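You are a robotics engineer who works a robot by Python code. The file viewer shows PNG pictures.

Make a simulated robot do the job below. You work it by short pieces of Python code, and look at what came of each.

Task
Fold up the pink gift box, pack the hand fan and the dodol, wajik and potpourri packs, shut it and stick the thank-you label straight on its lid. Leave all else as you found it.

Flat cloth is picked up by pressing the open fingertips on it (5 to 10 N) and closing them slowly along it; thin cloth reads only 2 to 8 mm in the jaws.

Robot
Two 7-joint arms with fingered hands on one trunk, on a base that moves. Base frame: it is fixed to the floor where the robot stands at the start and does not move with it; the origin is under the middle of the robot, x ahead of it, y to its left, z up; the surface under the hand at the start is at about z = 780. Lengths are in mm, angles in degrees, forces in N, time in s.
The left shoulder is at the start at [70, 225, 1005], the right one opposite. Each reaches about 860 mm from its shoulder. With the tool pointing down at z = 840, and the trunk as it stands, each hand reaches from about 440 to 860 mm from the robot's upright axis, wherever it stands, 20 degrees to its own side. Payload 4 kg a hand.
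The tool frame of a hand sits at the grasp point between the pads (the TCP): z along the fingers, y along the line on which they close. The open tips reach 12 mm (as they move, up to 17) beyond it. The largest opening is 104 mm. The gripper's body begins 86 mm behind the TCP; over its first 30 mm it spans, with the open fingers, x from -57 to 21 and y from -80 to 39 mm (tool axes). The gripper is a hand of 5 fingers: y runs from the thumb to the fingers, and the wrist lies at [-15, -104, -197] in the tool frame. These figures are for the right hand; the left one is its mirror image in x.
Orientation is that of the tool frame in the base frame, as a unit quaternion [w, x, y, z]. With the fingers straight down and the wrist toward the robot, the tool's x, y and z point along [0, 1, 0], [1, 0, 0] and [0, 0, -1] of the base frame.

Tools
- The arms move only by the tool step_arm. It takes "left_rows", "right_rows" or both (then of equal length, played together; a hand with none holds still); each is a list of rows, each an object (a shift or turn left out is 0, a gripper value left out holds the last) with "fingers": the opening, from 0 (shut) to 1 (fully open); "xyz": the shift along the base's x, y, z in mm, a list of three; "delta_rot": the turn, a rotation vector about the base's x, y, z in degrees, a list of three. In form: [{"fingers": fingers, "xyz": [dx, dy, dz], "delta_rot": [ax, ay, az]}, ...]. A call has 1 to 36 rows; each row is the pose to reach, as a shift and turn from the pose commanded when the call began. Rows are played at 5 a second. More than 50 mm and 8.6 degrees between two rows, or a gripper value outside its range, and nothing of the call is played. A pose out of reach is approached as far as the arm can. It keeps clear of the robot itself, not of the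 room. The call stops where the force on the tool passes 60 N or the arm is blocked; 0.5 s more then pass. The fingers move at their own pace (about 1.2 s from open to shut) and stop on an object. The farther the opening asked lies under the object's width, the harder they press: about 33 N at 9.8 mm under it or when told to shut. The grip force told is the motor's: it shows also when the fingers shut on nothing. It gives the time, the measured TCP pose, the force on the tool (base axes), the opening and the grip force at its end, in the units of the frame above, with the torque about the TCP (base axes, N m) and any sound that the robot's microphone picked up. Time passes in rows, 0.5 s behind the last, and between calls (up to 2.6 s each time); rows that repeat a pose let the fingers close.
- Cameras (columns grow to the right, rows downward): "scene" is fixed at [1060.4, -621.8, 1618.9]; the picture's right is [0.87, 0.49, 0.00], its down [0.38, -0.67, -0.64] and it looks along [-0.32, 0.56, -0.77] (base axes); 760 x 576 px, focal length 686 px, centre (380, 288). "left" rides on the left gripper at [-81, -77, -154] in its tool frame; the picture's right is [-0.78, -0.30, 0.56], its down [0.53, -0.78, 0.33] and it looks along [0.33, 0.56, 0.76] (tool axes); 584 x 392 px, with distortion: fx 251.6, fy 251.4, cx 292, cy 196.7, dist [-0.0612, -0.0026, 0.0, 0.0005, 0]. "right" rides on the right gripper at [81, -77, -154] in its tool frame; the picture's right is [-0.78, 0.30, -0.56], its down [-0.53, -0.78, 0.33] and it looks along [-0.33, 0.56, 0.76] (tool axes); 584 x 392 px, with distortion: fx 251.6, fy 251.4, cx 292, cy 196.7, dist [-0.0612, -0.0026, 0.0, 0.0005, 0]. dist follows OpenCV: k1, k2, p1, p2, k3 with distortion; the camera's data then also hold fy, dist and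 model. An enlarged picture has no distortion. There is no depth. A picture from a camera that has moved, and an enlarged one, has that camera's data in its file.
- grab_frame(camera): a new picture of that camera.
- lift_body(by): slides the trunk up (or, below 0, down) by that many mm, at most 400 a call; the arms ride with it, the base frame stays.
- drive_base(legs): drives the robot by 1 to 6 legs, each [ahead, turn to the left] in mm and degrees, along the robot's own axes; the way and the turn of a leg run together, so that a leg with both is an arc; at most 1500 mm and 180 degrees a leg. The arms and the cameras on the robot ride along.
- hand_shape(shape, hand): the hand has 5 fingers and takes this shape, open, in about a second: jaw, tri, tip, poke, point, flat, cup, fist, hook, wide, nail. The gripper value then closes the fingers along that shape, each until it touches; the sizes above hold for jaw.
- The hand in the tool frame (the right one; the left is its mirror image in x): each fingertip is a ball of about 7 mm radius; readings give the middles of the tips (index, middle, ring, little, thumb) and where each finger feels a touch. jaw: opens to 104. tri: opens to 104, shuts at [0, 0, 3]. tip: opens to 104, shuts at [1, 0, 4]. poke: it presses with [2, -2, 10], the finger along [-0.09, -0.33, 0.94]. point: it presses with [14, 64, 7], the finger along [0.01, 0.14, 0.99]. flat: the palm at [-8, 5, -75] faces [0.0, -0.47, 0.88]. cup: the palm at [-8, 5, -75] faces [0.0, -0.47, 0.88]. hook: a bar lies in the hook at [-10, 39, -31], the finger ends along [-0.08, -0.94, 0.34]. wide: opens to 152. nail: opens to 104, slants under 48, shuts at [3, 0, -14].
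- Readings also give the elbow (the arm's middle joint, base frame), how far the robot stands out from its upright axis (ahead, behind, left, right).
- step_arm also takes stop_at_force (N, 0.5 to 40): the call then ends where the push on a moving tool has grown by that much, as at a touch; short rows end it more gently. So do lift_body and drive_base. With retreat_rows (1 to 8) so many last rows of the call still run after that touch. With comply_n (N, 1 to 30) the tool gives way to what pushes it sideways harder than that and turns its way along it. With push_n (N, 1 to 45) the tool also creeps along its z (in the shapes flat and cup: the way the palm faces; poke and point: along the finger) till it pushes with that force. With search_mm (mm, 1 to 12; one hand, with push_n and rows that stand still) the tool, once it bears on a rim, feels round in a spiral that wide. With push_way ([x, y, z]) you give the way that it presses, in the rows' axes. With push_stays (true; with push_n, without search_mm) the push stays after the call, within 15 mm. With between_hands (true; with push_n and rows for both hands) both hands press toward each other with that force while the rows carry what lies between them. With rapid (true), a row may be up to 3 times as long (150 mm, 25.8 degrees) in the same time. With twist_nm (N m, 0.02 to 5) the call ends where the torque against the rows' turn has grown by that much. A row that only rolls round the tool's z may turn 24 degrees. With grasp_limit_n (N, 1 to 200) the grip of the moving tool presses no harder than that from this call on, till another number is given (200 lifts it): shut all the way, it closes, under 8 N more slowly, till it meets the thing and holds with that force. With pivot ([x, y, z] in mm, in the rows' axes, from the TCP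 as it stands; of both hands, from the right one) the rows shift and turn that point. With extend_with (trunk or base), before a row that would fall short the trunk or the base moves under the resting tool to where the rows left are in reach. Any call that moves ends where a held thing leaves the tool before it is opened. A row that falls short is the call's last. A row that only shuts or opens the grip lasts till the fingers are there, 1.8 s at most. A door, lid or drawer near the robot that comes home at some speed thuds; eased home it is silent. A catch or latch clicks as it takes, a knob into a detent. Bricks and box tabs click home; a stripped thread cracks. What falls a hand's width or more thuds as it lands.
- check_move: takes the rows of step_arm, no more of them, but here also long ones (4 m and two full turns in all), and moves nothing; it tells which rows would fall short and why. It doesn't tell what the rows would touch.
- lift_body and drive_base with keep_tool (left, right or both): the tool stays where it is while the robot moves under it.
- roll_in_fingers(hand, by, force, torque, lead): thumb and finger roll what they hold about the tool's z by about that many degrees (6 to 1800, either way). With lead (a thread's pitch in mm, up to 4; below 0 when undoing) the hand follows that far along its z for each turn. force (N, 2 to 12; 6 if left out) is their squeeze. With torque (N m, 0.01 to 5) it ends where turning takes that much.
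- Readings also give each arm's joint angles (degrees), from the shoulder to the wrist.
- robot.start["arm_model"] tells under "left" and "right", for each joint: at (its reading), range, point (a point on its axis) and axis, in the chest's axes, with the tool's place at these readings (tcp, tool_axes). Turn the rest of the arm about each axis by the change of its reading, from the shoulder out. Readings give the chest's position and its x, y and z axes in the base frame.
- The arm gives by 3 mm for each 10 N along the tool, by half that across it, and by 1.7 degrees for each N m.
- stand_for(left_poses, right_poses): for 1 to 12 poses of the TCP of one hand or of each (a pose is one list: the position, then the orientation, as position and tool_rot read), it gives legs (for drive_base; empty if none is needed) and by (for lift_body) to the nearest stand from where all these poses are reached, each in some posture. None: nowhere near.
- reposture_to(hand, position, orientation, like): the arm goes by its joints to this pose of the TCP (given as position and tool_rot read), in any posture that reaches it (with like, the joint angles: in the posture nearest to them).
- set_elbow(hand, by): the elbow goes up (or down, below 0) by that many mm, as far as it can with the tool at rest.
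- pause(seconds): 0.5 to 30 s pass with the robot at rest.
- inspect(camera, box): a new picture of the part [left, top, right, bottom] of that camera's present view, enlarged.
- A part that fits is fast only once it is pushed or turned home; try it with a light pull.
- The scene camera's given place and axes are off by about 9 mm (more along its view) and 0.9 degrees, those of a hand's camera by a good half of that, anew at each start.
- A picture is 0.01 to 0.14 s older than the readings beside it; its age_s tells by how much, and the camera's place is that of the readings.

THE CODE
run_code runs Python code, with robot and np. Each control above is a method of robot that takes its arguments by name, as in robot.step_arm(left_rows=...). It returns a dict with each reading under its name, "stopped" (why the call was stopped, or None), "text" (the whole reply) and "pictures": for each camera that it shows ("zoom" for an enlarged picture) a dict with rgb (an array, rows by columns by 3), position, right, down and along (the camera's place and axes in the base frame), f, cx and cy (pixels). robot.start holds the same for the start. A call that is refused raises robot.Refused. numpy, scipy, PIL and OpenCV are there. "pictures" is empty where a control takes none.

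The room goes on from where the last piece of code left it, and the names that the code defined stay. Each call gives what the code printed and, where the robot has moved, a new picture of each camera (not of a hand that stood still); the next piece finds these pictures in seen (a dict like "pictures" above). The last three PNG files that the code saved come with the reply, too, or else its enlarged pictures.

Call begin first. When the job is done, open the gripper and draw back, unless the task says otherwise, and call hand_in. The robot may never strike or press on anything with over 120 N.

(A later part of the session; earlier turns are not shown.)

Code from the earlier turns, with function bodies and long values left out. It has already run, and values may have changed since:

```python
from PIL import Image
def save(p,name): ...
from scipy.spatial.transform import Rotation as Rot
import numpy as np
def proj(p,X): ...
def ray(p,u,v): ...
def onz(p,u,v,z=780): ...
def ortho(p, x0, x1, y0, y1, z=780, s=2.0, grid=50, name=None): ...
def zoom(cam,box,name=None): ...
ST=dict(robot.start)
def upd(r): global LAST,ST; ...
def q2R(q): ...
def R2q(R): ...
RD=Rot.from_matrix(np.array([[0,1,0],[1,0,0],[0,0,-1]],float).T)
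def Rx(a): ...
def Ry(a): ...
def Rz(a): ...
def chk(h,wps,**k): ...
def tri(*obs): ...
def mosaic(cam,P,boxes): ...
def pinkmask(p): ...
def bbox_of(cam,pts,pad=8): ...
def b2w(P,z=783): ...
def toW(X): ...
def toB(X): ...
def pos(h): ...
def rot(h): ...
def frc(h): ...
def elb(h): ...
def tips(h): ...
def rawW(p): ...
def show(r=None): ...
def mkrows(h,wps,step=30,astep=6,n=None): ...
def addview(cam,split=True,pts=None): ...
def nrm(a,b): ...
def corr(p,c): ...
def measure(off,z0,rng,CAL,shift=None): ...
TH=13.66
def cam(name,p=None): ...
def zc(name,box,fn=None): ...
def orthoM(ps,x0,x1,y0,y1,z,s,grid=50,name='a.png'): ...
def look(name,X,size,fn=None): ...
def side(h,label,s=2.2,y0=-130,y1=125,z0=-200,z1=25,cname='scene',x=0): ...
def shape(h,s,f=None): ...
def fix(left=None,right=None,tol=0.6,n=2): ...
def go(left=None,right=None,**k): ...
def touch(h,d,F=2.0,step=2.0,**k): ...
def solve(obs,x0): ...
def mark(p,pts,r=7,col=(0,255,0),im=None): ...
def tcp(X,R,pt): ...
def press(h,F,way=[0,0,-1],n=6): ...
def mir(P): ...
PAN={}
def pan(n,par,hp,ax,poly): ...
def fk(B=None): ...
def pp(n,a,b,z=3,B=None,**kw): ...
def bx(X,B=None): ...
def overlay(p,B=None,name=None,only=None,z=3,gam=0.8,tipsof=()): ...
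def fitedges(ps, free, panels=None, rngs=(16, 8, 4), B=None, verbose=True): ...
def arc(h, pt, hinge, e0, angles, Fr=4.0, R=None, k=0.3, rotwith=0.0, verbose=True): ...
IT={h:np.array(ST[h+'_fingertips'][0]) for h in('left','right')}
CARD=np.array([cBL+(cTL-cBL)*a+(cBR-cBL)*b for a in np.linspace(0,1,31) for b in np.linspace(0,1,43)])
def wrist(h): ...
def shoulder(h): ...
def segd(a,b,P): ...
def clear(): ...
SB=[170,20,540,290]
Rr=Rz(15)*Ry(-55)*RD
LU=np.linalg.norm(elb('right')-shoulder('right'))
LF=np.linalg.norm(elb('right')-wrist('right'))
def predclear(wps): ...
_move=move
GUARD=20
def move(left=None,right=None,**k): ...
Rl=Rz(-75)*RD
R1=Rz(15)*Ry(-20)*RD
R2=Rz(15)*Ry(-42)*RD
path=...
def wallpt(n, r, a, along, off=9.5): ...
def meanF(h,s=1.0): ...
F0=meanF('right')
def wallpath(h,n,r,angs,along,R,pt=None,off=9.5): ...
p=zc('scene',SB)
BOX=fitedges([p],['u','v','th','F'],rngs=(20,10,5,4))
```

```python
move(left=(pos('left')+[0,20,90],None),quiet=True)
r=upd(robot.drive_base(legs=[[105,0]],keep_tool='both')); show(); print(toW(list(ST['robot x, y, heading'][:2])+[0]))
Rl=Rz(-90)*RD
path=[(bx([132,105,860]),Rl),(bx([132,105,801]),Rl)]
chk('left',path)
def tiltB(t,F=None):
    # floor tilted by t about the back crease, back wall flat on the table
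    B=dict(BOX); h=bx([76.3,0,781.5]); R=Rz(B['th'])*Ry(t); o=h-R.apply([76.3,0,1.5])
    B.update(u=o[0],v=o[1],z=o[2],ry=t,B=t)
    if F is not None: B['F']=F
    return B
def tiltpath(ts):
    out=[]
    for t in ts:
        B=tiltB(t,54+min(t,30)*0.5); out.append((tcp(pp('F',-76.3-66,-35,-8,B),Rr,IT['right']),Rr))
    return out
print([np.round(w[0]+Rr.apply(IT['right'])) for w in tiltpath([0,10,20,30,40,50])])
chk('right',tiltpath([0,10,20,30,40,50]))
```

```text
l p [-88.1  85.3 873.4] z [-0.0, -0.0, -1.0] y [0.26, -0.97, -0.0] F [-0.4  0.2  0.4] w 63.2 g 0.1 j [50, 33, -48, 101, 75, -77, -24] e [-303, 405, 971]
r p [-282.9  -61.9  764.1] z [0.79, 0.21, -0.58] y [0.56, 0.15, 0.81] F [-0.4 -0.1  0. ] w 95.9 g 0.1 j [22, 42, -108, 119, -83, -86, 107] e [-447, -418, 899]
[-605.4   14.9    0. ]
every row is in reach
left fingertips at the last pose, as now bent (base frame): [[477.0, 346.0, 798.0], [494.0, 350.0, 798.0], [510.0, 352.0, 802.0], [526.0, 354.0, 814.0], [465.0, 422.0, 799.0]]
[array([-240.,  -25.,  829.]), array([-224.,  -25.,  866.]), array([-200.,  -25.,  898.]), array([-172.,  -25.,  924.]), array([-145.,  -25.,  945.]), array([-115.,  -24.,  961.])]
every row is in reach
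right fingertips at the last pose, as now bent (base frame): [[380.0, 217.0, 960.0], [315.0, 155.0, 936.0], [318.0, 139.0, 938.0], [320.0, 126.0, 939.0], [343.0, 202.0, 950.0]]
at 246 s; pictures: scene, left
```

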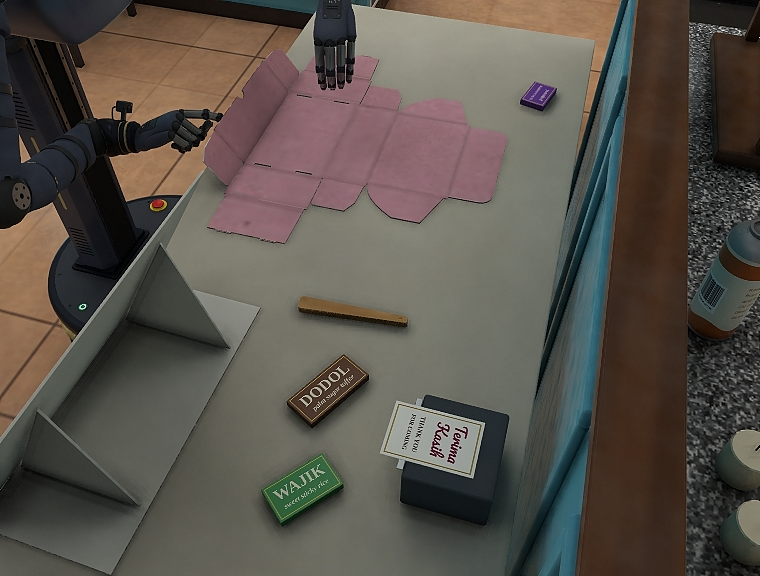

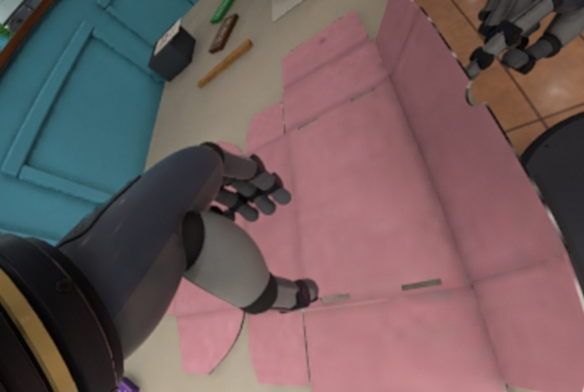

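```python
Rl=Rz(-103)*RD
go(left=[(bx([112,85,860]),Rl),(bx([112,85,801]),Rl)])
touch('left',[0,0,-15],F=3,step=1.5)
press('left',20)
def tiltpath(ts):
    out=[]
    for t in ts:
        B=tiltB(t,54+min(t,30)*0.5); out.append((tcp(pp('F',-76.3-66,28,-8,B),Rr,IT['right']),Rr))
    return out
move(right=(tiltpath([0])[0][0]+[-14,0,-10],Rr),quiet=True)
for ts in ([0,5,10],[15,20,25,30]):
    move(right=tiltpath(ts),step=12,hold=3); print(LAST.get('right_touch'))
B=tiltB(30,69); p=zc('scene',SB); overlay(p,B,name='a.png');
```

```text
l p [ -5.5  96.2 801.2] z [0.0, 0.0, -1.0] y [-0.22, -0.97, -0.0] F [ 0.1 -0.2  0.5] w 63.2 g 0.1 j [59, 18, -51, 57, 86, -85, -76] e [-249, 325, 987]
r p [-282.9  -62.   764.2] z [0.79, 0.21, -0.58] y [0.56, 0.15, 0.81] F [ 0.1 -0.4  0.1] w 95.9 g 0.0 j [22, 42, -108, 119, -83, -86, 107] e [-447, -418, 899]
STOPPED: stopped in row 7 (left hand): the force on the tool changed by as much as was asked; the commanded pose now lies on the row's line, as far along as the tool got
l p [ -6.7  95.6 795.1] z [0.0, -0.0, -1.0] y [-0.22, -0.97, 0.0] F [ 0.6 -0.8  0.9] w 63.2 g 0.0 j [58, 18, -51, 56, 85, -85, -77] e [-254, 320, 985]
r p [-283.1  -61.8  764.2] z [0.79, 0.21, -0.58] y [0.56, 0.15, 0.81] F [-0.2  0.8 -0.7] w 95.9 g 0.2 j [22, 42, -108, 119, -83, -86, 107] e [-448, -420, 899]
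l p [ -6.1  96.1 793.5] z [0.01, -0.01, -1.0] y [-0.22, -0.97, 0.01] F [-0.1  2.4 20.4] w 62.8 g 0.0 j [58, 17, -50, 55, 85, -84, -78] e [-251, 319, 985]
r p [-284.   -60.9  763.6] z [0.79, 0.21, -0.58] y [0.56, 0.15, 0.82] F [ 0.8 -0.3  0.2] w 95.9 g 0.0 j [22, 42, -108, 119, -83, -86, 107] e [-448, -420, 899]
l p [ -5.7  93.8 795.1] z [0.01, -0.01, -1.0] y [-0.22, -0.97, 0.01] F [ 0.1  1.5 18.3] w 61.2 g 0.0 j [58, 17, -50, 56, 85, -84, -78] e [-249, 319, 986]
r p [-254.9   15.7  813.1] z [0.79, 0.22, -0.57] y [0.55, 0.15, 0.82] F [-0.1  0.  -0.3] w 95.9 g 0.0 j [24, 31, -102, 122, -75, -84, 93] e [-421, -367, 870]
[[9.6, 70.0, 5.2], None, None, None, None]
l p [ -4.2  94.6 795.4] z [0.01, -0.01, -1.0] y [-0.22, -0.97, 0.0] F [ 0.1  1.9 20.6] w 60.8 g 0.0 j [58, 17, -50, 55, 85, -84, -78] e [-254, 319, 985]
r p [-205.    14.4  872.1] z [0.79, 0.21, -0.57] y [0.55, 0.15, 0.82] F [-0.4  0.2 -0.5] w 95.9 g 0.1 j [31, 32, -95, 129, -63, -81, 86] e [-387, -372, 891]
None
at 259 s; pictures: scene, right, left, a.png
```

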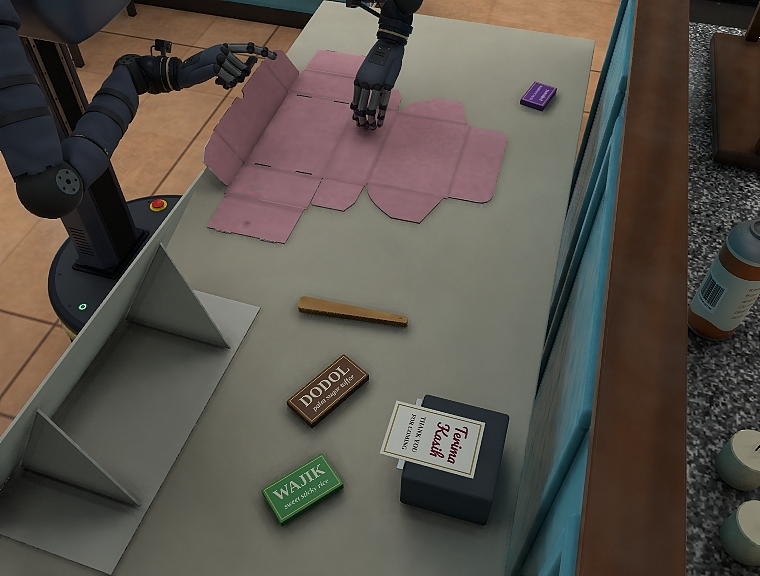

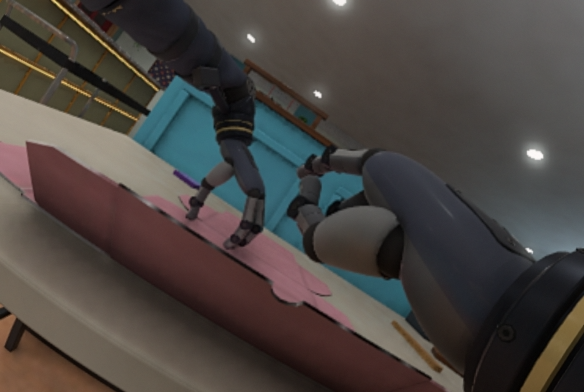

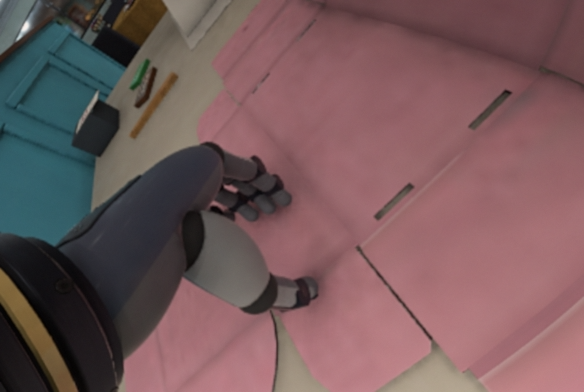

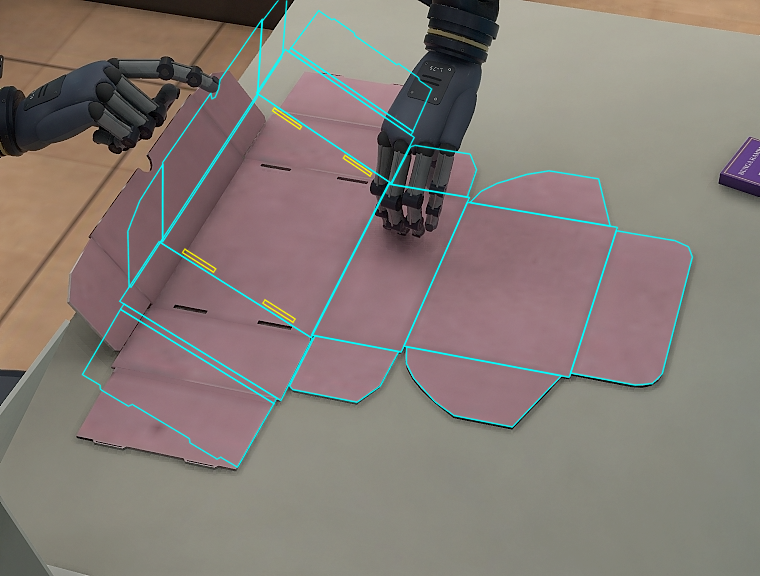

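```python
move(left=(pos('left')+[0,0,25],None,1.0),right=(tcp([-285,-30,905],Rr,IT['right']),Rr),quiet=True,hold=2)
move(right=(tcp([-300,-30,790],Rr,IT['right']),Rr),quiet=True)
p=zc('scene',SB); BOX=fitedges([p],['u','v','th','F'])
Rl=Rz(-87.4)*RD
go(left=[(bx([-40,0,815]),Rl),(bx([-62,0,797.5]),Rl)])
print(tips('left'))
r=upd(robot.drive_base(legs=[[-98,0]])); show(); print(toW(list(ST['robot x, y, heading'][:2])+[0]))
BOX['u']=tips('left')[4][0]+73
SB=[120,10,490,290]
p=zc('scene',SB); BOX=fitedges([p],['u','v','th','F']); overlay(p,name='a.png');
```

```text
fit n 148 med 0.26 {'u': -117.4, 'v': 10.3, 'th': 0.5, 'F': 53.9}
l p [-179.6    8.9  796.7] z [-0.0, 0.0, -1.0] y [0.05, -1.0, -0.0] F [ 0.1 -0.1  0. ] w 99.6 g 0.1 j [40, 26, -55, 108, 65, -74, -26] e [-330, 370, 915]
r p [-332.   -52.7  736.2] z [0.79, 0.21, -0.58] y [0.56, 0.15, 0.82] F [ 0.3 -0.1  0. ] w 95.9 g 0.0 j [16, 39, -110, 113, -89, -90, 108] e [-472, -404, 883]
[[-182.2  -50.6  793.8]
 [-165.9  -49.9  792.8]
 [-149.8  -50.   796.8]
 [-133.3  -45.9  815.6]
 [-182.4   68.2  794.8]]
l p [-279.     9.8  797.4] z [0.0, 0.0, -1.0] y [0.05, -1.0, 0.0] F [ 0.6 -0.4  0.6] w 95.6 g 0.1 j [40, 26, -55, 108, 65, -74, -26] e [-429, 370, 916]
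r p [-430.9  -52.4  736.1] z [0.79, 0.21, -0.58] y [0.56, 0.15, 0.81] F [-0.1  0.   0. ] w 95.9 g 0.0 j [16, 39, -110, 113, -89, -90, 108] e [-569, -403, 882]
[-699.7   17.2    0. ]
fit n 138 med 0.24 {'u': -205.8, 'v': 10.4, 'th': -0.3, 'F': 53.9}
at 270 s; pictures: scene, right, left, a.png
```

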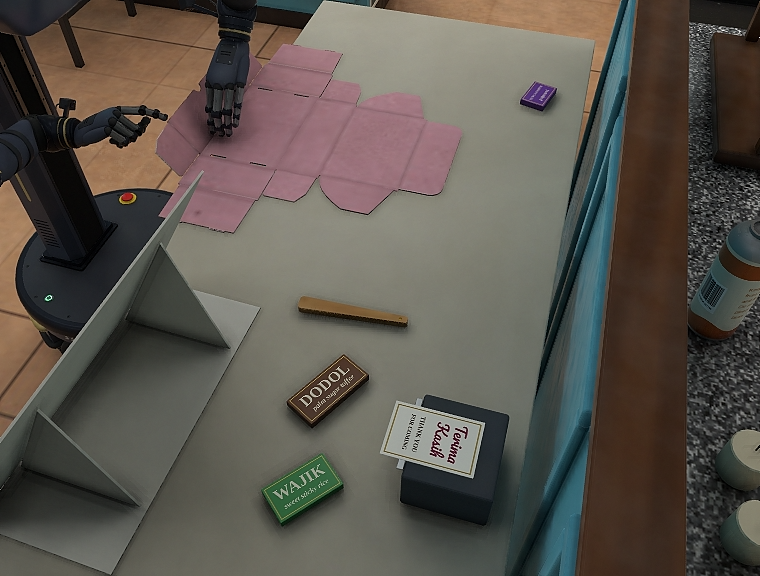

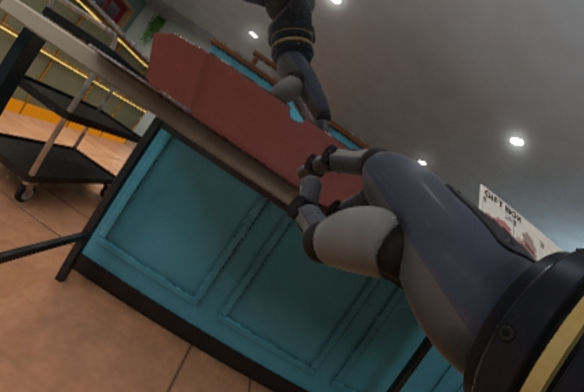

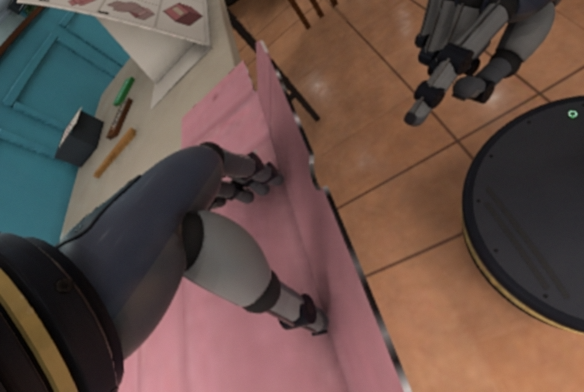

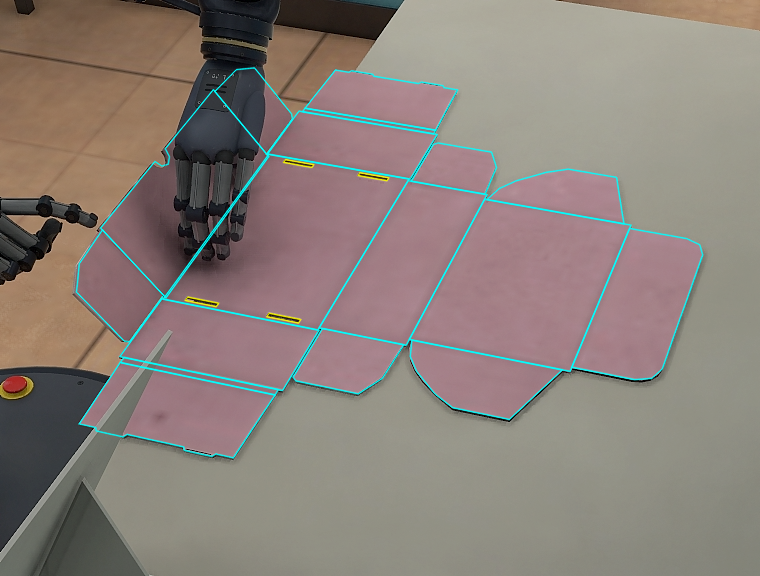

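```python
Rl=Rz(-103)*RD
move(left=[(bx([-50,0,805]),None),(bx([-20,30,850]),None,0.6)],quiet=True)
go(left=[(bx([112,85,840]),Rl),(bx([112,85,801]),Rl)])
touch('left',[0,0,-15],F=3,step=1.5)
press('left',20)
go(right=[(tcp([-340,20,755],Rr,IT['right']),Rr),(tcp([-269,35,760],Rr,IT['right']),Rr)])
def tiltpath(ts):
    out=[]
    for t in ts:
        B=tiltB(t,54); r=139-min(max(t,0),20)*0.6; out.append((tcp(pp('floor',76.3-r,25,-8,B),Rr,IT['right']),Rr))
    return out
for ts in ([-2,2,6,10],[15,20,25,30]):
    move(right=tiltpath(ts),step=12,hold=3); print(LAST.get('right_touch'))
B=tiltB(30,54); p=zc('scene',SB); overlay(p,B,name='a.png');
```

```text
l p [-93.9  94.7 801.7] z [-0.0, 0.0, -1.0] y [-0.22, -0.97, -0.0] F [-0.4  0.2  0.4] w 64.1 g 0.0 j [60, 15, -49, 52, 84, -86, -78] e [-344, 309, 993]
r p [-428.9  -52.3  734.7] z [0.79, 0.21, -0.58] y [0.56, 0.15, 0.82] F [-1.  -0.6  0.4] w 95.9 g 0.1 j [16, 39, -110, 113, -89, -90, 108] e [-569, -403, 882]
STOPPED: stopped in row 8 (left hand): the force on the tool changed by as much as was asked; the commanded pose now lies on the row's line, as far along as the tool got
l p [-93.6  93.4 796. ] z [-0.0, 0.01, -1.0] y [-0.22, -0.97, -0.01] F [-0.  -1.   0.5] w 63.9 g 0.0 j [60, 14, -49, 50, 84, -86, -79] e [-344, 303, 993]
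r p [-429.   -52.3  734.7] z [0.79, 0.21, -0.58] y [0.56, 0.15, 0.82] F [-0.   0.2  0.6] w 95.9 g 0.1 j [16, 39, -110, 113, -89, -90, 108] e [-569, -403, 882]
l p [-93.   92.  795.1] z [0.0, -0.01, -1.0] y [-0.22, -0.97, 0.0] F [-2.1  3.4 20.3] w 62.0 g 0.0 j [60, 14, -49, 49, 84, -85, -80] e [-343, 300, 989]
r p [-430.6  -51.7  736.2] z [0.79, 0.21, -0.58] y [0.56, 0.15, 0.82] F [-0.6  0.7  0.7] w 95.9 g 0.0 j [16, 39, -110, 113, -89, -90, 108] e [-569, -403, 882]
l p [-92.7  88.4 795. ] z [0.0, -0.0, -1.0] y [-0.23, -0.97, 0.0] F [-1.1 -2.8 20.7] w 52.9 g 0.8 j [60, 14, -49, 49, 84, -85, -80] e [-342, 303, 993]
r p [-300.3   12.2  706.8] z [0.79, 0.21, -0.57] y [0.55, 0.15, 0.82] F [ 0.6 -0.7 -0.1] w 95.9 g 0.1 j [25, 26, -101, 97, -75, -78, 113] e [-507, -337, 866]
l p [-92.5  88.3 795.1] z [0.0, -0.0, -1.0] y [-0.23, -0.97, 0.0] F [-1.1 -3.7 20.7] w 52.9 g 1.2 j [60, 14, -49, 49, 84, -85, -80] e [-342, 303, 993]
r p [-293.1   12.2  742.8] z [0.79, 0.21, -0.57] y [0.56, 0.15, 0.82] F [-0.6  0.1 -1.7] w 0.3 g 0.1 j [27, 28, -99, 105, -72, -78, 107] e [-503, -352, 872]
[[12.8, 65.7, -22.4], None, None, None, None]
l p [-92.4  88.4 795.2] z [0.0, -0.0, -1.0] y [-0.23, -0.97, 0.0] F [-0.2 -1.9 21.2] w 52.9 g 1.0 j [60, 14, -49, 49, 84, -85, -80] e [-342, 303, 993]
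r p [-275.    12.9  783.2] z [0.79, 0.21, -0.57] y [0.56, 0.14, 0.82] F [-0.4 -0.2 -2.8] w 96.1 g 0.2 j [30, 30, -97, 111, -68, -76, 101] e [-488, -358, 885]
[[12.7, 66.7, -17.1], None, None, None, None]
at 285 s; pictures: scene, right, left, a.png
```

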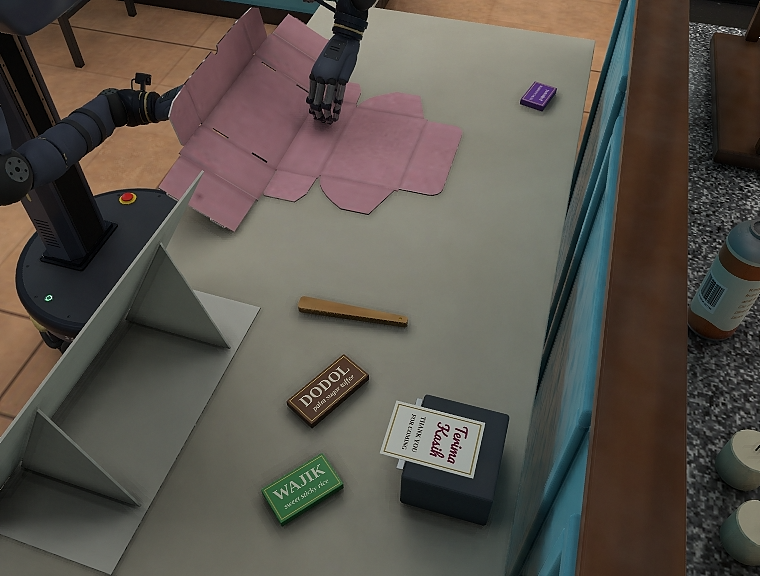

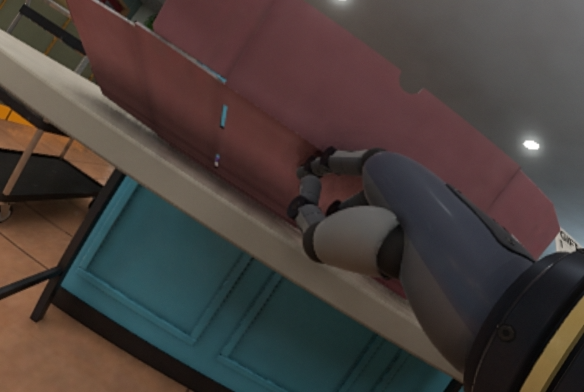

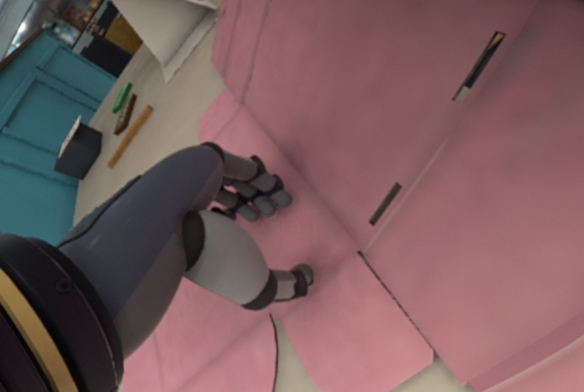

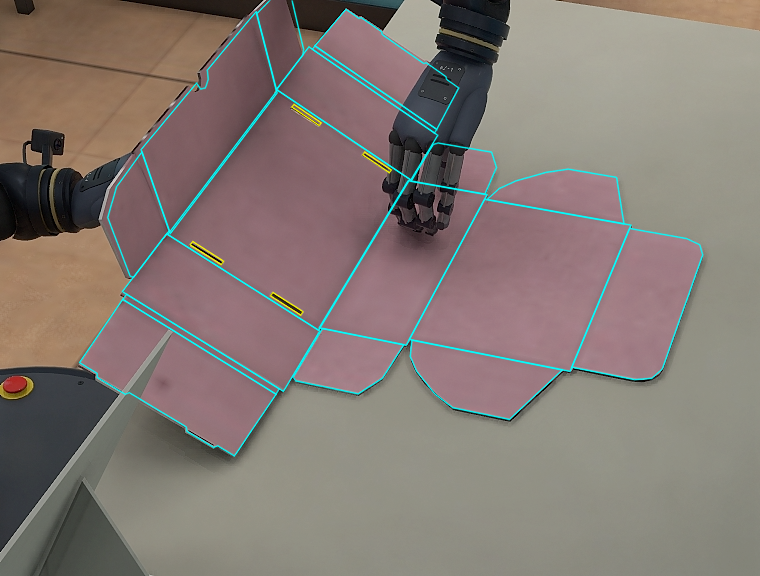

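```python
move(right=tiltpath([35,40,45,50,54]),step=12,hold=3); print(LAST.get('right_touch'))
B=tiltB(54,54); p=zc('scene',SB); overlay(p,B,name='a.png');
move(right=tiltpath([45,35,25,18,12,6]),step=14,hold=3); print(LAST.get('right_touch'))
B=tiltB(18,54); p=zc('scene',SB); overlay(p,B,name='b.png');
```

```text
l p [-92.3  88.4 795.2] z [0.0, -0.0, -1.0] y [-0.23, -0.97, 0.0] F [-0.3 -1.8 20.3] w 52.9 g 0.9 j [60, 14, -49, 49, 84, -85, -80] e [-346, 305, 992]
r p [-244.6   12.1  828.3] z [0.79, 0.21, -0.57] y [0.55, 0.15, 0.82] F [-1.4 -0.2 -3.7] w 0.0 g 0.1 j [35, 31, -93, 116, -60, -74, 96] e [-468, -364, 902]
[[9.9, 70.7, 5.2], None, None, None, None]
l p [-92.5  88.4 795.1] z [0.0, -0.0, -1.0] y [-0.23, -0.97, 0.0] F [-1.8 -2.1 20.9] w 53.1 g 0.2 j [60, 14, -49, 49, 84, -85, -80] e [-343, 303, 992]
r p [-296.1   11.4  731.9] z [0.79, 0.21, -0.57] y [0.55, 0.15, 0.82] F [-0.4  0.1 -0.9] w 0.0 g 0.0 j [26, 28, -100, 102, -74, -78, 109] e [-508, -345, 871]
None
at 290 s; pictures: scene, right, a.png, b.png
```

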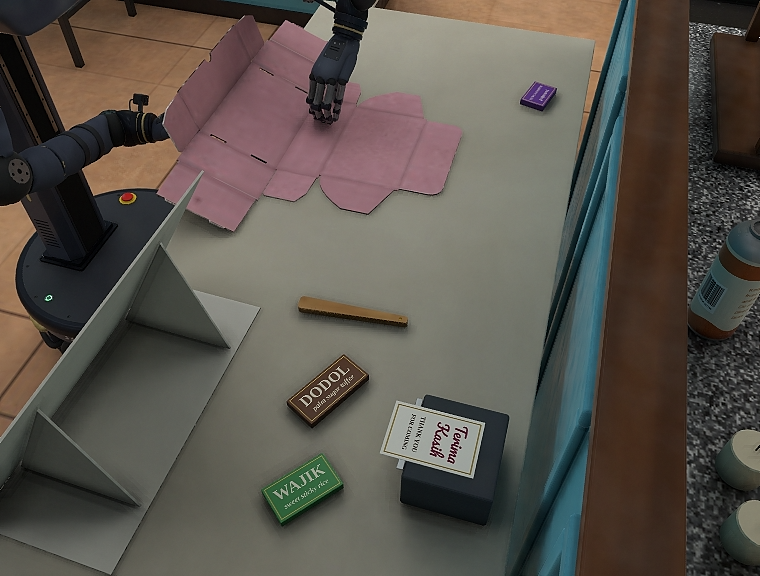

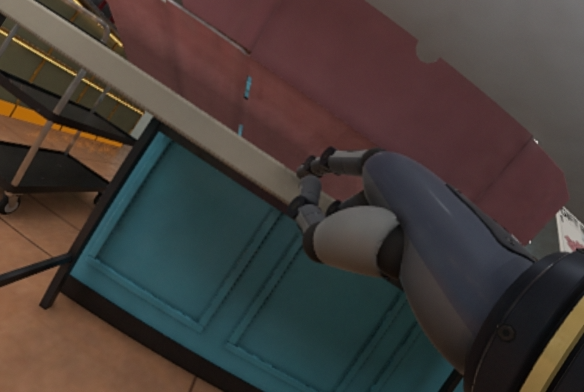

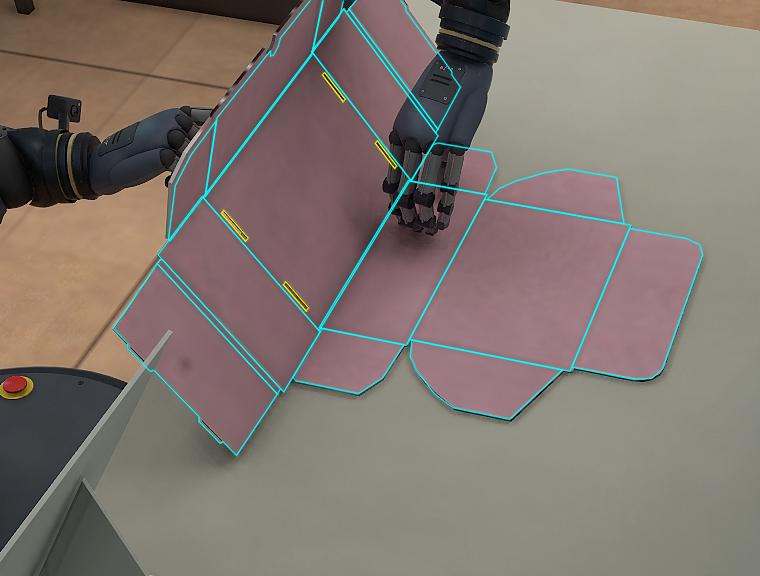

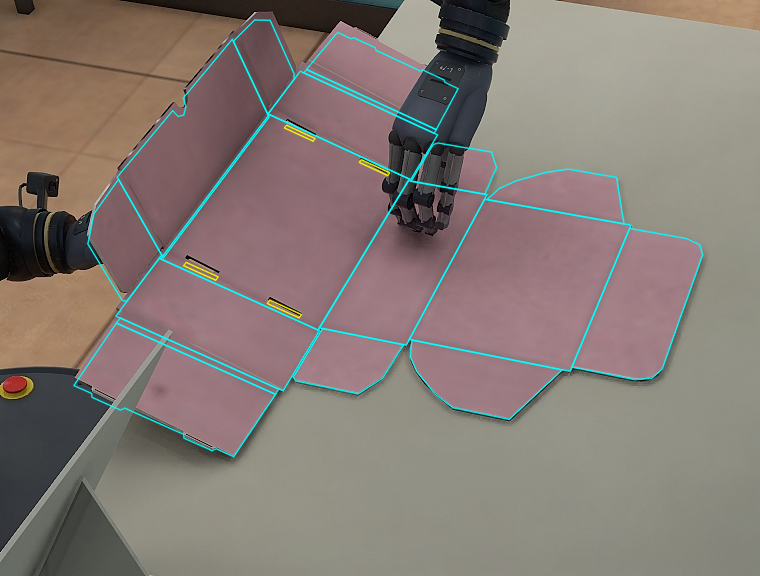

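```python
from matplotlib.path import Path as MPath
```

```text
Traceback (most recent call last):
  File "code44", line 2, in <module>
    from matplotlib.path import Path as MPath
ModuleNotFoundError: No module named 'matplotlib'
at 290 s; pictures: none, as the robot has not moved
```

```python
move(right=(tcp([-345,0,770],Rr,IT['right']),Rr),quiet=True)
move(left=(pos('left')+[0,0,12],None),step=4,quiet=True)
move(left=(pos('left')+[0,30,60],None),step=15,quiet=True)
def handcaps(shape,f=1.0):
    MCP=[(8,33,-84),(-10,34,-85),(-27,29,-86),(-42,22,-86)]; C=[]
    for m in MCP: C.append(('palm',(-15+(m[0]+15)*0.55,-52,-122),m,14))
    CMC=(3,-26,-92)
    curl=[None,[(-10,33,-31),(-9,5,-33),(-9,-7,-56)],[(-26,25,-36),(-25,-3,-39),(-25,-9,-62)],[(-40,14,-47),(-37,-5,-46),(-37,-10,-66)]]
    L=lambda a,b,t: tuple(np.array(a)*(1-t)+np.array(b)*t)
    if shape=='point':
        F=[[(12,53,-43),(13.5,61,-19),(14.3,64,-0.3)]]+curl[1:]; Tb=[(14,-15,-58),(18,12,-38),(19,31,-27)]
    elif shape=='poke':
        F=[[(5,26,-39),(3,12,-15),(2.2,0.6,3.2)]]+curl[1:]; Tb=[(12,-32,-56),(9,-15,-44),(5.7,-2.7,-41)]
    elif shape=='flat':
        tp=[(12,95.7,-25),(-11,106.6,-19),(-33,96,-24.7),(-54.5,74.8,-35)]
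        F=[[L(m,t,0.5),L(m,t,0.78),t] for m,t in zip(MCP,tp)]; Tb=[(18,2,-66),(30,32,-54),(39.5,56.7,-47.8)]
    else:
        w=f*104/2+7.5; t=f
        F=[[L((7,36,-37),(7,59,-45),t),L((6,20,-11),(6,62,-17),t),(6,w,3.5)],[L((-10,42,-38),(-10,64,-44),t),L((-11,21,-11),(-11,66,-16),t),(-11,w,3.7)],
           [L((-27,36,-39),(-27,56,-45),t),L((-27,20,-14),(-28,61,-19),t),(-28,w+1,0)],[L((-42,31,-47),(-42,38,-51),t),L((-43,38,-28),(-43,49,-33),t),L((-43,43,-13),(-43,57,-19),t)]]
        Tb=[L((0,-28,-50),(0,-42,-54),t),L((0,-15,-20),(0,-53,-21),t),(0,-w,2.8)]
        if shape in('tip','nail'): F=[F[0]]+curl[1:]
        if shape=='tri': F=F[:2]+curl[2:]
        if shape=='nail' and f<0.5: F[0]=[(5,w+26,-44),(3,w+15,-21),(2,w,-14)]; Tb=[(0,-w-14,-54),(0,-w-21,-20),(0.5,-w,-15)]
    for nm,m,ch in zip(['idx','mid','ring','lit'],MCP,F):
        C+=[(nm+'1',m,ch[0],9),(nm+'2',ch[0],ch[1],8),(nm+'3',ch[1],ch[2],7.5)]
    C+=[('th1',CMC,Tb[0],13.5),('th2',Tb[0],Tb[1],9),('th3',Tb[1],Tb[2],7.8)]
    C+=[('wrist',(-15,-58,-135),(-15,-104,-197),33),('cam',(81,-77,-154),(87,-88,-168),19),('brk',(81,-85,-165),(-15,-78,-162),9)]
    N=[];P=[];Rr_=[]
    for nm,a,b,r in C:
        a=np.array(a,float);b=np.array(b,float);k=max(2,int(np.linalg.norm(b-a)/5)+1)
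        for t in np.linspace(0,1,k): N.append(nm);P.append(a+(b-a)*t);Rr_.append(r)
    return np.array(N),np.array(P),np.array(Rr_)
def handpts(h,p,R,shape,f=1.0):
    N,P,r=handcaps(shape,f); P=P*[1 if h=='right' else -1,1,1]
    return N,np.array(p)+R.apply(P),r
def polyd(Q,poly):
    a=poly;b=np.roll(poly,-1,0);d=b-a
    t=np.clip(((Q[:,None]-a)*d).sum(-1)/(d*d).sum(-1),0,1); dist=np.linalg.norm(Q[:,None]-(a+t[...,None]*d),axis=-1).min(1)
    c=((a[:,1]>Q[:,None,1])!=(b[:,1]>Q[:,None,1]))&(Q[:,None,0]<d[:,0]*(Q[:,None,1]-a[:,1])/(d[:,1]+1e-12)+a[:,0])
    return np.where(c.sum(1)%2==1,0,dist)
def gaps(h,p,R,shape,f=1.0,B=None,lim=10,other=None):
    N,P,r=handpts(h,p,R,shape,f); out={}
    def add(n,d):
        for nm in set(N[d<lim]): out[nm+'-'+n]=round(float(d[N==nm].min()))
    for n,(Q,t) in fk(B).items():
        Lc=(P-t)@Q; add(n,np.hypot(polyd(Lc[:,:2],PAN[n]['poly']),Lc[:,2]-1.5)-1.5-r)
    du=np.maximum(-253-P[:,0],0); dz=np.maximum(P[:,2]-780,0)+np.maximum(752-P[:,2],0); add('table',np.hypot(du,dz)-r)
    add('card',np.linalg.norm(P[:,None]-CARD[None,::1],axis=-1).min(1)-r-10) if P[:,1].min()<-330 else None
    if other is not None:
        N2,P2,r2=handpts(*other); add('hand',(np.linalg.norm(P[:,None]-P2[None],axis=-1)-r2).min(1)-r)
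    return dict(sorted(out.items(),key=lambda kv:kv[1]))
def drawhand(p,im,h,shape=None,f=None):
    shape=shape or ST[h+'_shape']; f=ST[h+'_grip_width']/104 if f is None else f
    N,P,r=handpts(h,pos(h),rot(h),shape,f)
    for X,rr in list(zip(P,r))[::3]: mark(p,X,rr,(0,255,0),im)
    return im
B=tiltB(21,54); p=zc('scene',[60,0,480,300]); im=overlay(p,B); drawhand(p,im,'left'); drawhand(p,im,'right'); Image.fromarray(im).save('a.png'); show()
```

```text
l p [-93.2 123.2 853.7] z [-0.0, 0.0, -1.0] y [-0.23, -0.97, -0.0] F [0.5 0.3 0.2] w 62.2 g 0.0 j [63, 19, -46, 56, 86, -92, -75] e [-340, 330, 1005]
r p [-373.9  -21.9  718.6] z [0.79, 0.21, -0.58] y [0.56, 0.15, 0.81] F [-0.4 -0.8 -0.8] w 0.0 g 0.1 j [19, 33, -105, 107, -83, -84, 110] e [-544, -377, 867]
at 294 s; pictures: scene, right, left, a.png
```

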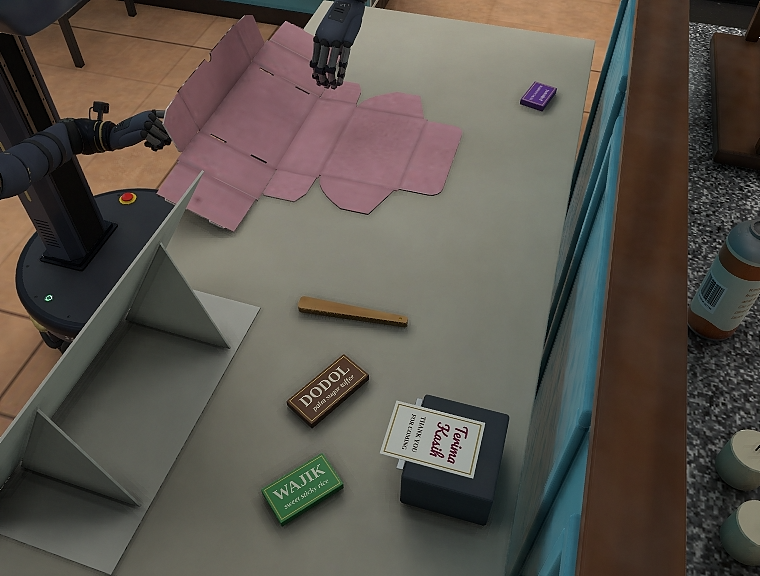

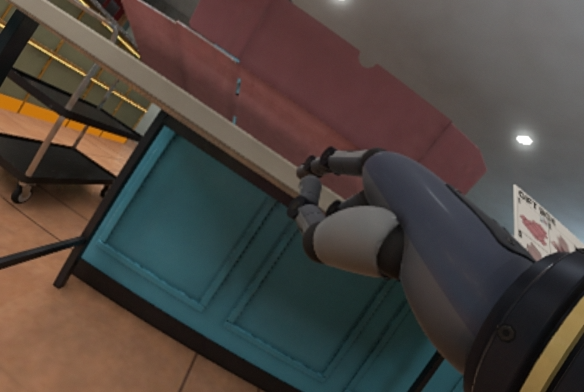

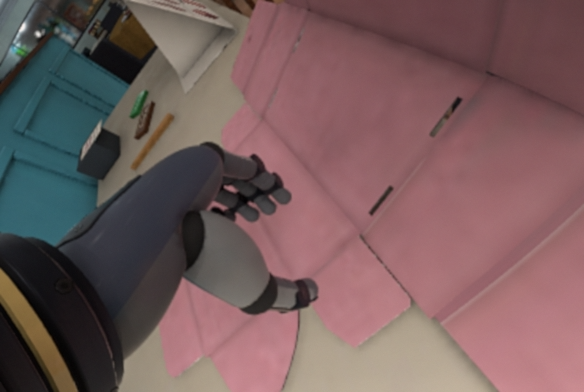

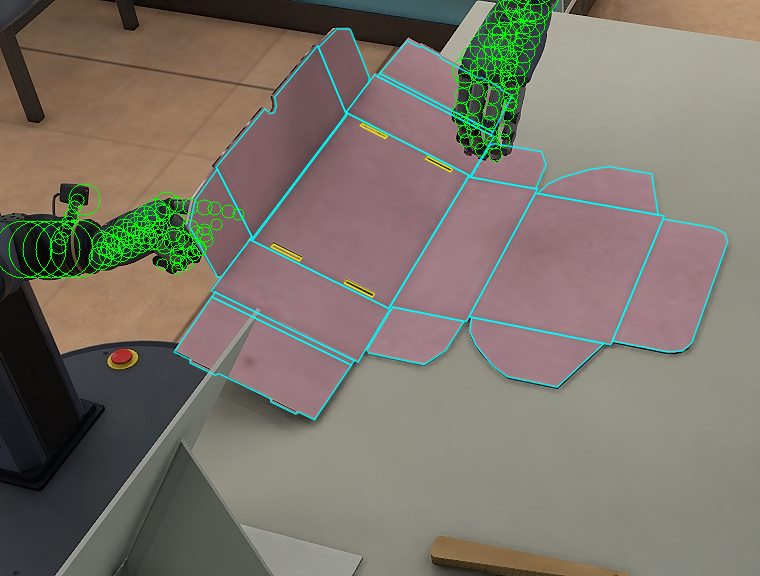

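```python
def base(): 
    b=ST['robot x, y, heading']; return np.r_[toW([b[0],b[1],0])[:2],b[2]-TH]
upd(robot.lift_body(by=230)); show()
def park(u,v,hd,back=False):
    b=base(); d=np.array([u,v])-b[:2]; a=np.degrees(np.arctan2(d[1],d[0])); L=np.linalg.norm(d)
    if back: a=(a+360)%360-180; L=-L
    r=upd(robot.drive_base(legs=[[0,float(a-b[2])],[float(L),0],[0,float(hd-a)]])); show(); print(base()); return r
move(right=(pos('right')+[110,-130,60],Rz(15)*Ry(-10)*RD),left=(pos('left')+[-90,100,0],Rz(-45)*RD))
park(-600,185,-22)
```

```text
l p [ -91.9  121.4 1082.1] z [-0.0, 0.0, -1.0] y [-0.23, -0.97, -0.0] F [-0.8  0.4 -0.3] w 62.2 g 0.1 j [63, 19, -47, 56, 86, -92, -75] e [-339, 329, 1240]
r p [-374.4  -22.4  945.7] z [0.79, 0.21, -0.58] y [0.56, 0.15, 0.81] F [1.5 1.  0. ] w 0.0 g 0.1 j [19, 34, -105, 107, -83, -84, 109] e [-548, -378, 1101]
l p [-181.2  222.6 1082. ] z [0.0, -0.01, -1.0] y [0.71, -0.71, 0.01] F [ 0.2 -1.   0.4] w 62.2 g 0.1 j [35, 50, -34, 110, 66, -69, -6] e [-490, 483, 1199]
r p [-265.7 -152.2 1009.5] z [0.17, 0.04, -0.98] y [0.95, 0.26, 0.17] F [-0.2  0.8 -0.6] w 0.0 g 0.0 j [53, 60, -91, 131, 7, -60, 77] e [-489, -487, 1260]
l p [ -47.9  208.9 1082.1] z [0.0, -0.0, -1.0] y [0.44, -0.9, 0.0] F [ 0.4  0.  -0.1] w 62.2 g 0.0 j [35, 50, -34, 110, 65, -69, -6] e [-252, 555, 1201]
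r p [-250.5 -118.1 1009.4] z [0.17, -0.01, -0.99] y [0.98, -0.08, 0.17] F [-1.1  0.1 -0.1] w 0.0 g 0.1 j [53, 60, -91, 131, 7, -60, 78] e [-575, -360, 1262]
[-605.2  182.7  -19.7]
at 308 s; pictures: scene, right, left
```

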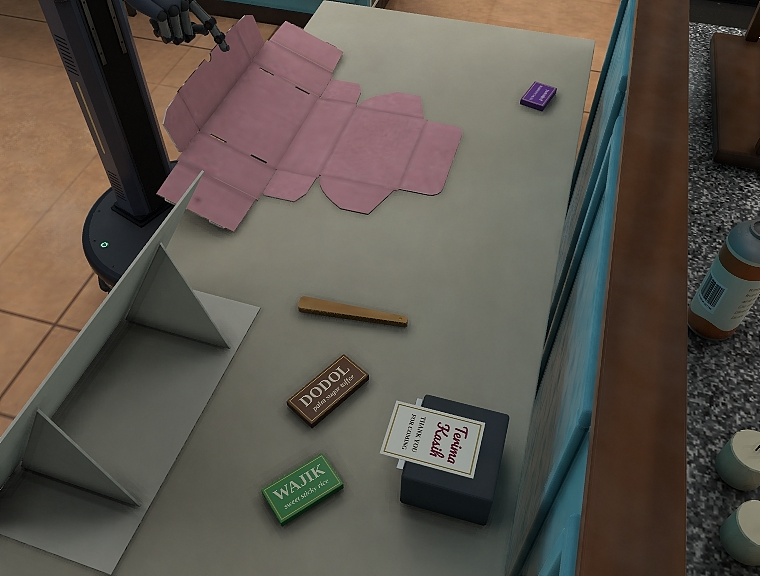

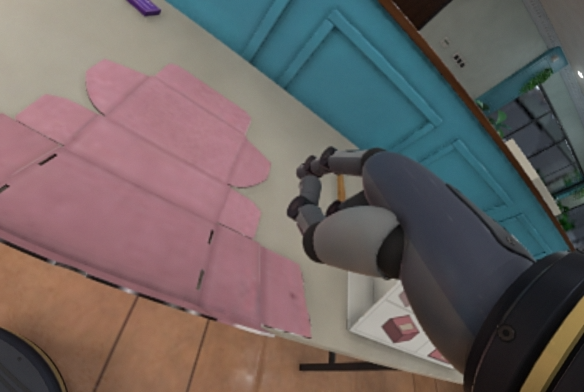

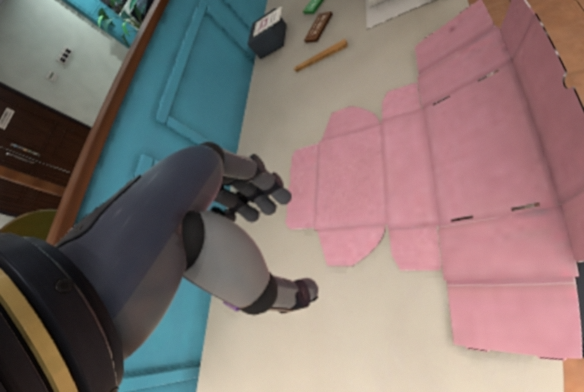

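```python
upd(robot.lift_body(by=-215,keep_tool='both')); show()
shape('right','flat'); shape('left','point')
MT=np.array([-11,106.6,-19.])
for pit,B in [(40,tiltB(21,54)),(25,tiltB(10,54)),(10,{**BOX,'B':22}),(10,{**BOX,'B':123,'lid':10}),(5,{**BOX,'B':123,'lid':20})]:
    R=Rz(15)*Ry(pit)*RD; X=pp('floor',25,30,10,B)
    print(pit,gaps('right',tcp(X,R,MT),R,'flat',B=B,lim=25))
def lidpose(a,lid,uf,vf,yaw,pit,roll=0,off=8,n='lid',wing=0):
    B={**BOX,'B':a,'lid':lid,'WL':wing}; X=pp(n,uf,vf,-off,B); R=Rz(yaw)*Ry(-pit)*RD
    R=Rot.from_rotvec(R.apply([0,0.14,0.99])*np.radians(roll))*R
    return tcp(X,R,IT['left']),R,B
for a,lid,uf,vf,yaw,pit,roll in [(20,-3,290,125,-80,45,0),(20,-3,290,125,-80,50,15),(20,-3,290,125,-80,50,-15),(45,18,285,110,-85,50,0),(70,15,250,95,-95,50,0),(90,12,210,90,-100,50,0),(110,10,200,90,-100,50,0),(123,10,200,90,-100,50,0)]:
    p_,R,B=lidpose(a,lid,uf,vf,yaw,pit,roll); print(a,p_+R.apply(IT['left']),p_+R.apply([15,-104,-197]),gaps('left',p_,R,'point',B=B,lim=12))
print(shoulder('left'),shoulder('right'))
```

```text
l p [ -47.9  209.3 1082.3] z [0.0, -0.0, -1.0] y [0.44, -0.9, 0.0] F [-0.  -1.  -0.4] w 62.2 g 0.1 j [64, 46, -30, 108, 80, -96, 3] e [-181, 516, 1070]
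r p [-250.7 -117.8 1009.5] z [0.17, -0.02, -0.99] y [0.98, -0.08, 0.17] F [-0.8 -0.2  0. ] w 0.0 g 0.0 j [82, 63, -73, 143, 53, -78, 66] e [-560, -378, 1138]
40 {'mid3-floor': 0, 'idx3-floor': 7, 'ring3-floor': 10, 'mid2-floor': 18, 'mid3-table': 20, 'idx2-floor': 23}
25 {'mid3-floor': 0, 'idx3-floor': 7, 'ring3-floor': 9, 'mid3-table': 11, 'mid2-floor': 17, 'ring3-table': 21, 'idx3-table': 21, 'idx2-floor': 23}
10 {'mid3-floor': 0, 'mid3-table': 2, 'ring3-floor': 7, 'idx3-floor': 7, 'ring3-table': 10, 'idx3-table': 10, 'mid2-floor': 16, 'mid2-table': 19, 'lit3-floor': 21, 'idx2-floor': 22, 'ring2-floor': 22, 'lit3-table': 24, 'idx2-table': 25}
10 {'wrist-T': -9, 'mid3-floor': 0, 'mid3-table': 2, 'ring3-floor': 7, 'idx3-floor': 7, 'ring3-table': 10, 'idx3-table': 10, 'wrist-lid': 14, 'mid2-floor': 16, 'palm-lid': 19, 'mid2-table': 19, 'lit3-floor': 21, 'idx2-floor': 22, 'ring2-floor': 22, 'ring1-lid': 24, 'lit3-table': 24, 'idx2-table': 25}
5 {'wrist-T': -23, 'mid3-floor': 0, 'mid3-table': 2, 'ring3-floor': 6, 'idx3-floor': 6, 'wrist-lid': 6, 'ring3-table': 9, 'idx3-table': 9, 'brk-T': 14, 'mid2-floor': 15, 'palm-lid': 17, 'lit3-floor': 18, 'mid2-table': 18, 'idx2-floor': 20, 'ring2-floor': 20, 'th1-F': 21, 'cam-T': 21, 'lit3-table': 21, 'ring1-lid': 22, 'lit1-lid': 23, 'mid1-lid': 23, 'idx2-table': 23, 'ring2-table': 23}
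20 [ 77.  133.8 839. ] [ 60.7 391.9 860.2] {'idx3-WL': -8, 'idx2-WL': -7, 'th3-WL': 0, 'th2-WL': 4, 'idx1-WL': 6, 'idx3-lid': 7}
20 [ 77.  133.8 839. ] [ 95.8 392.5 848. ] {'idx2-WL': -8, 'idx3-WL': -7, 'idx1-WL': 4, 'th3-WL': 6, 'idx3-lid': 8}
20 [ 77.  133.8 839. ] [ 24.2 387.9 835.3] {'idx2-WL': -8, 'idx3-WL': -8, 'th3-WL': 0, 'th2-WL': 3, 'idx1-WL': 3, 'idx3-lid': 8}
45 [ -4.6 119.3 947.8] [  1.6 378.7 946.5] {'idx2-WL': -7, 'th3-WL': -5, 'idx3-WL': -5, 'th2-WL': -3, 'idx3-lid': -1, 'idx1-WL': 3, 'idx2-lid': 6, 'th1-WL': 9}
70 [-83.2 104.7 949. ] [-32.  359.1 947.7] {'th3-WL': -1, 'idx3-lid': 0, 'idx2-lid': 1, 'idx2-WL': 1, 'th2-WL': 1, 'idx3-WL': 1, 'idx1-WL': 2, 'palm-WL': 4, 'th1-WL': 5}
90 [-130.2  100.   916.1] [-57.1 349.  914.7] {'idx3-lid': 0, 'th3-WL': 0, 'th2-WL': 2, 'idx2-lid': 5, 'idx2-WL': 6, 'idx3-WL': 6, 'idx1-WL': 11}
110 [-169.5  100.2  899.5] [-96.3 349.2 898.2] {'th2-WL': -3, 'th3-WL': -2, 'idx3-lid': 0, 'idx2-lid': 8, 'idx2-WL': 8, 'idx3-WL': 9}
123 [-195.   100.4  887.4] [-121.8  349.4  886. ] {'th2-WL': -6, 'th3-WL': -5, 'idx3-lid': 1, 'idx2-lid': 9, 'mid2-BEL': 10, 'mid3-BEL': 10, 'idx2-WL': 10, 'idx3-WL': 10, 'th1-BEL': 11}
[-465.2  371.2 1157.4] [-615.6  -53.  1157.4]
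at 315 s; pictures: scene, left
```

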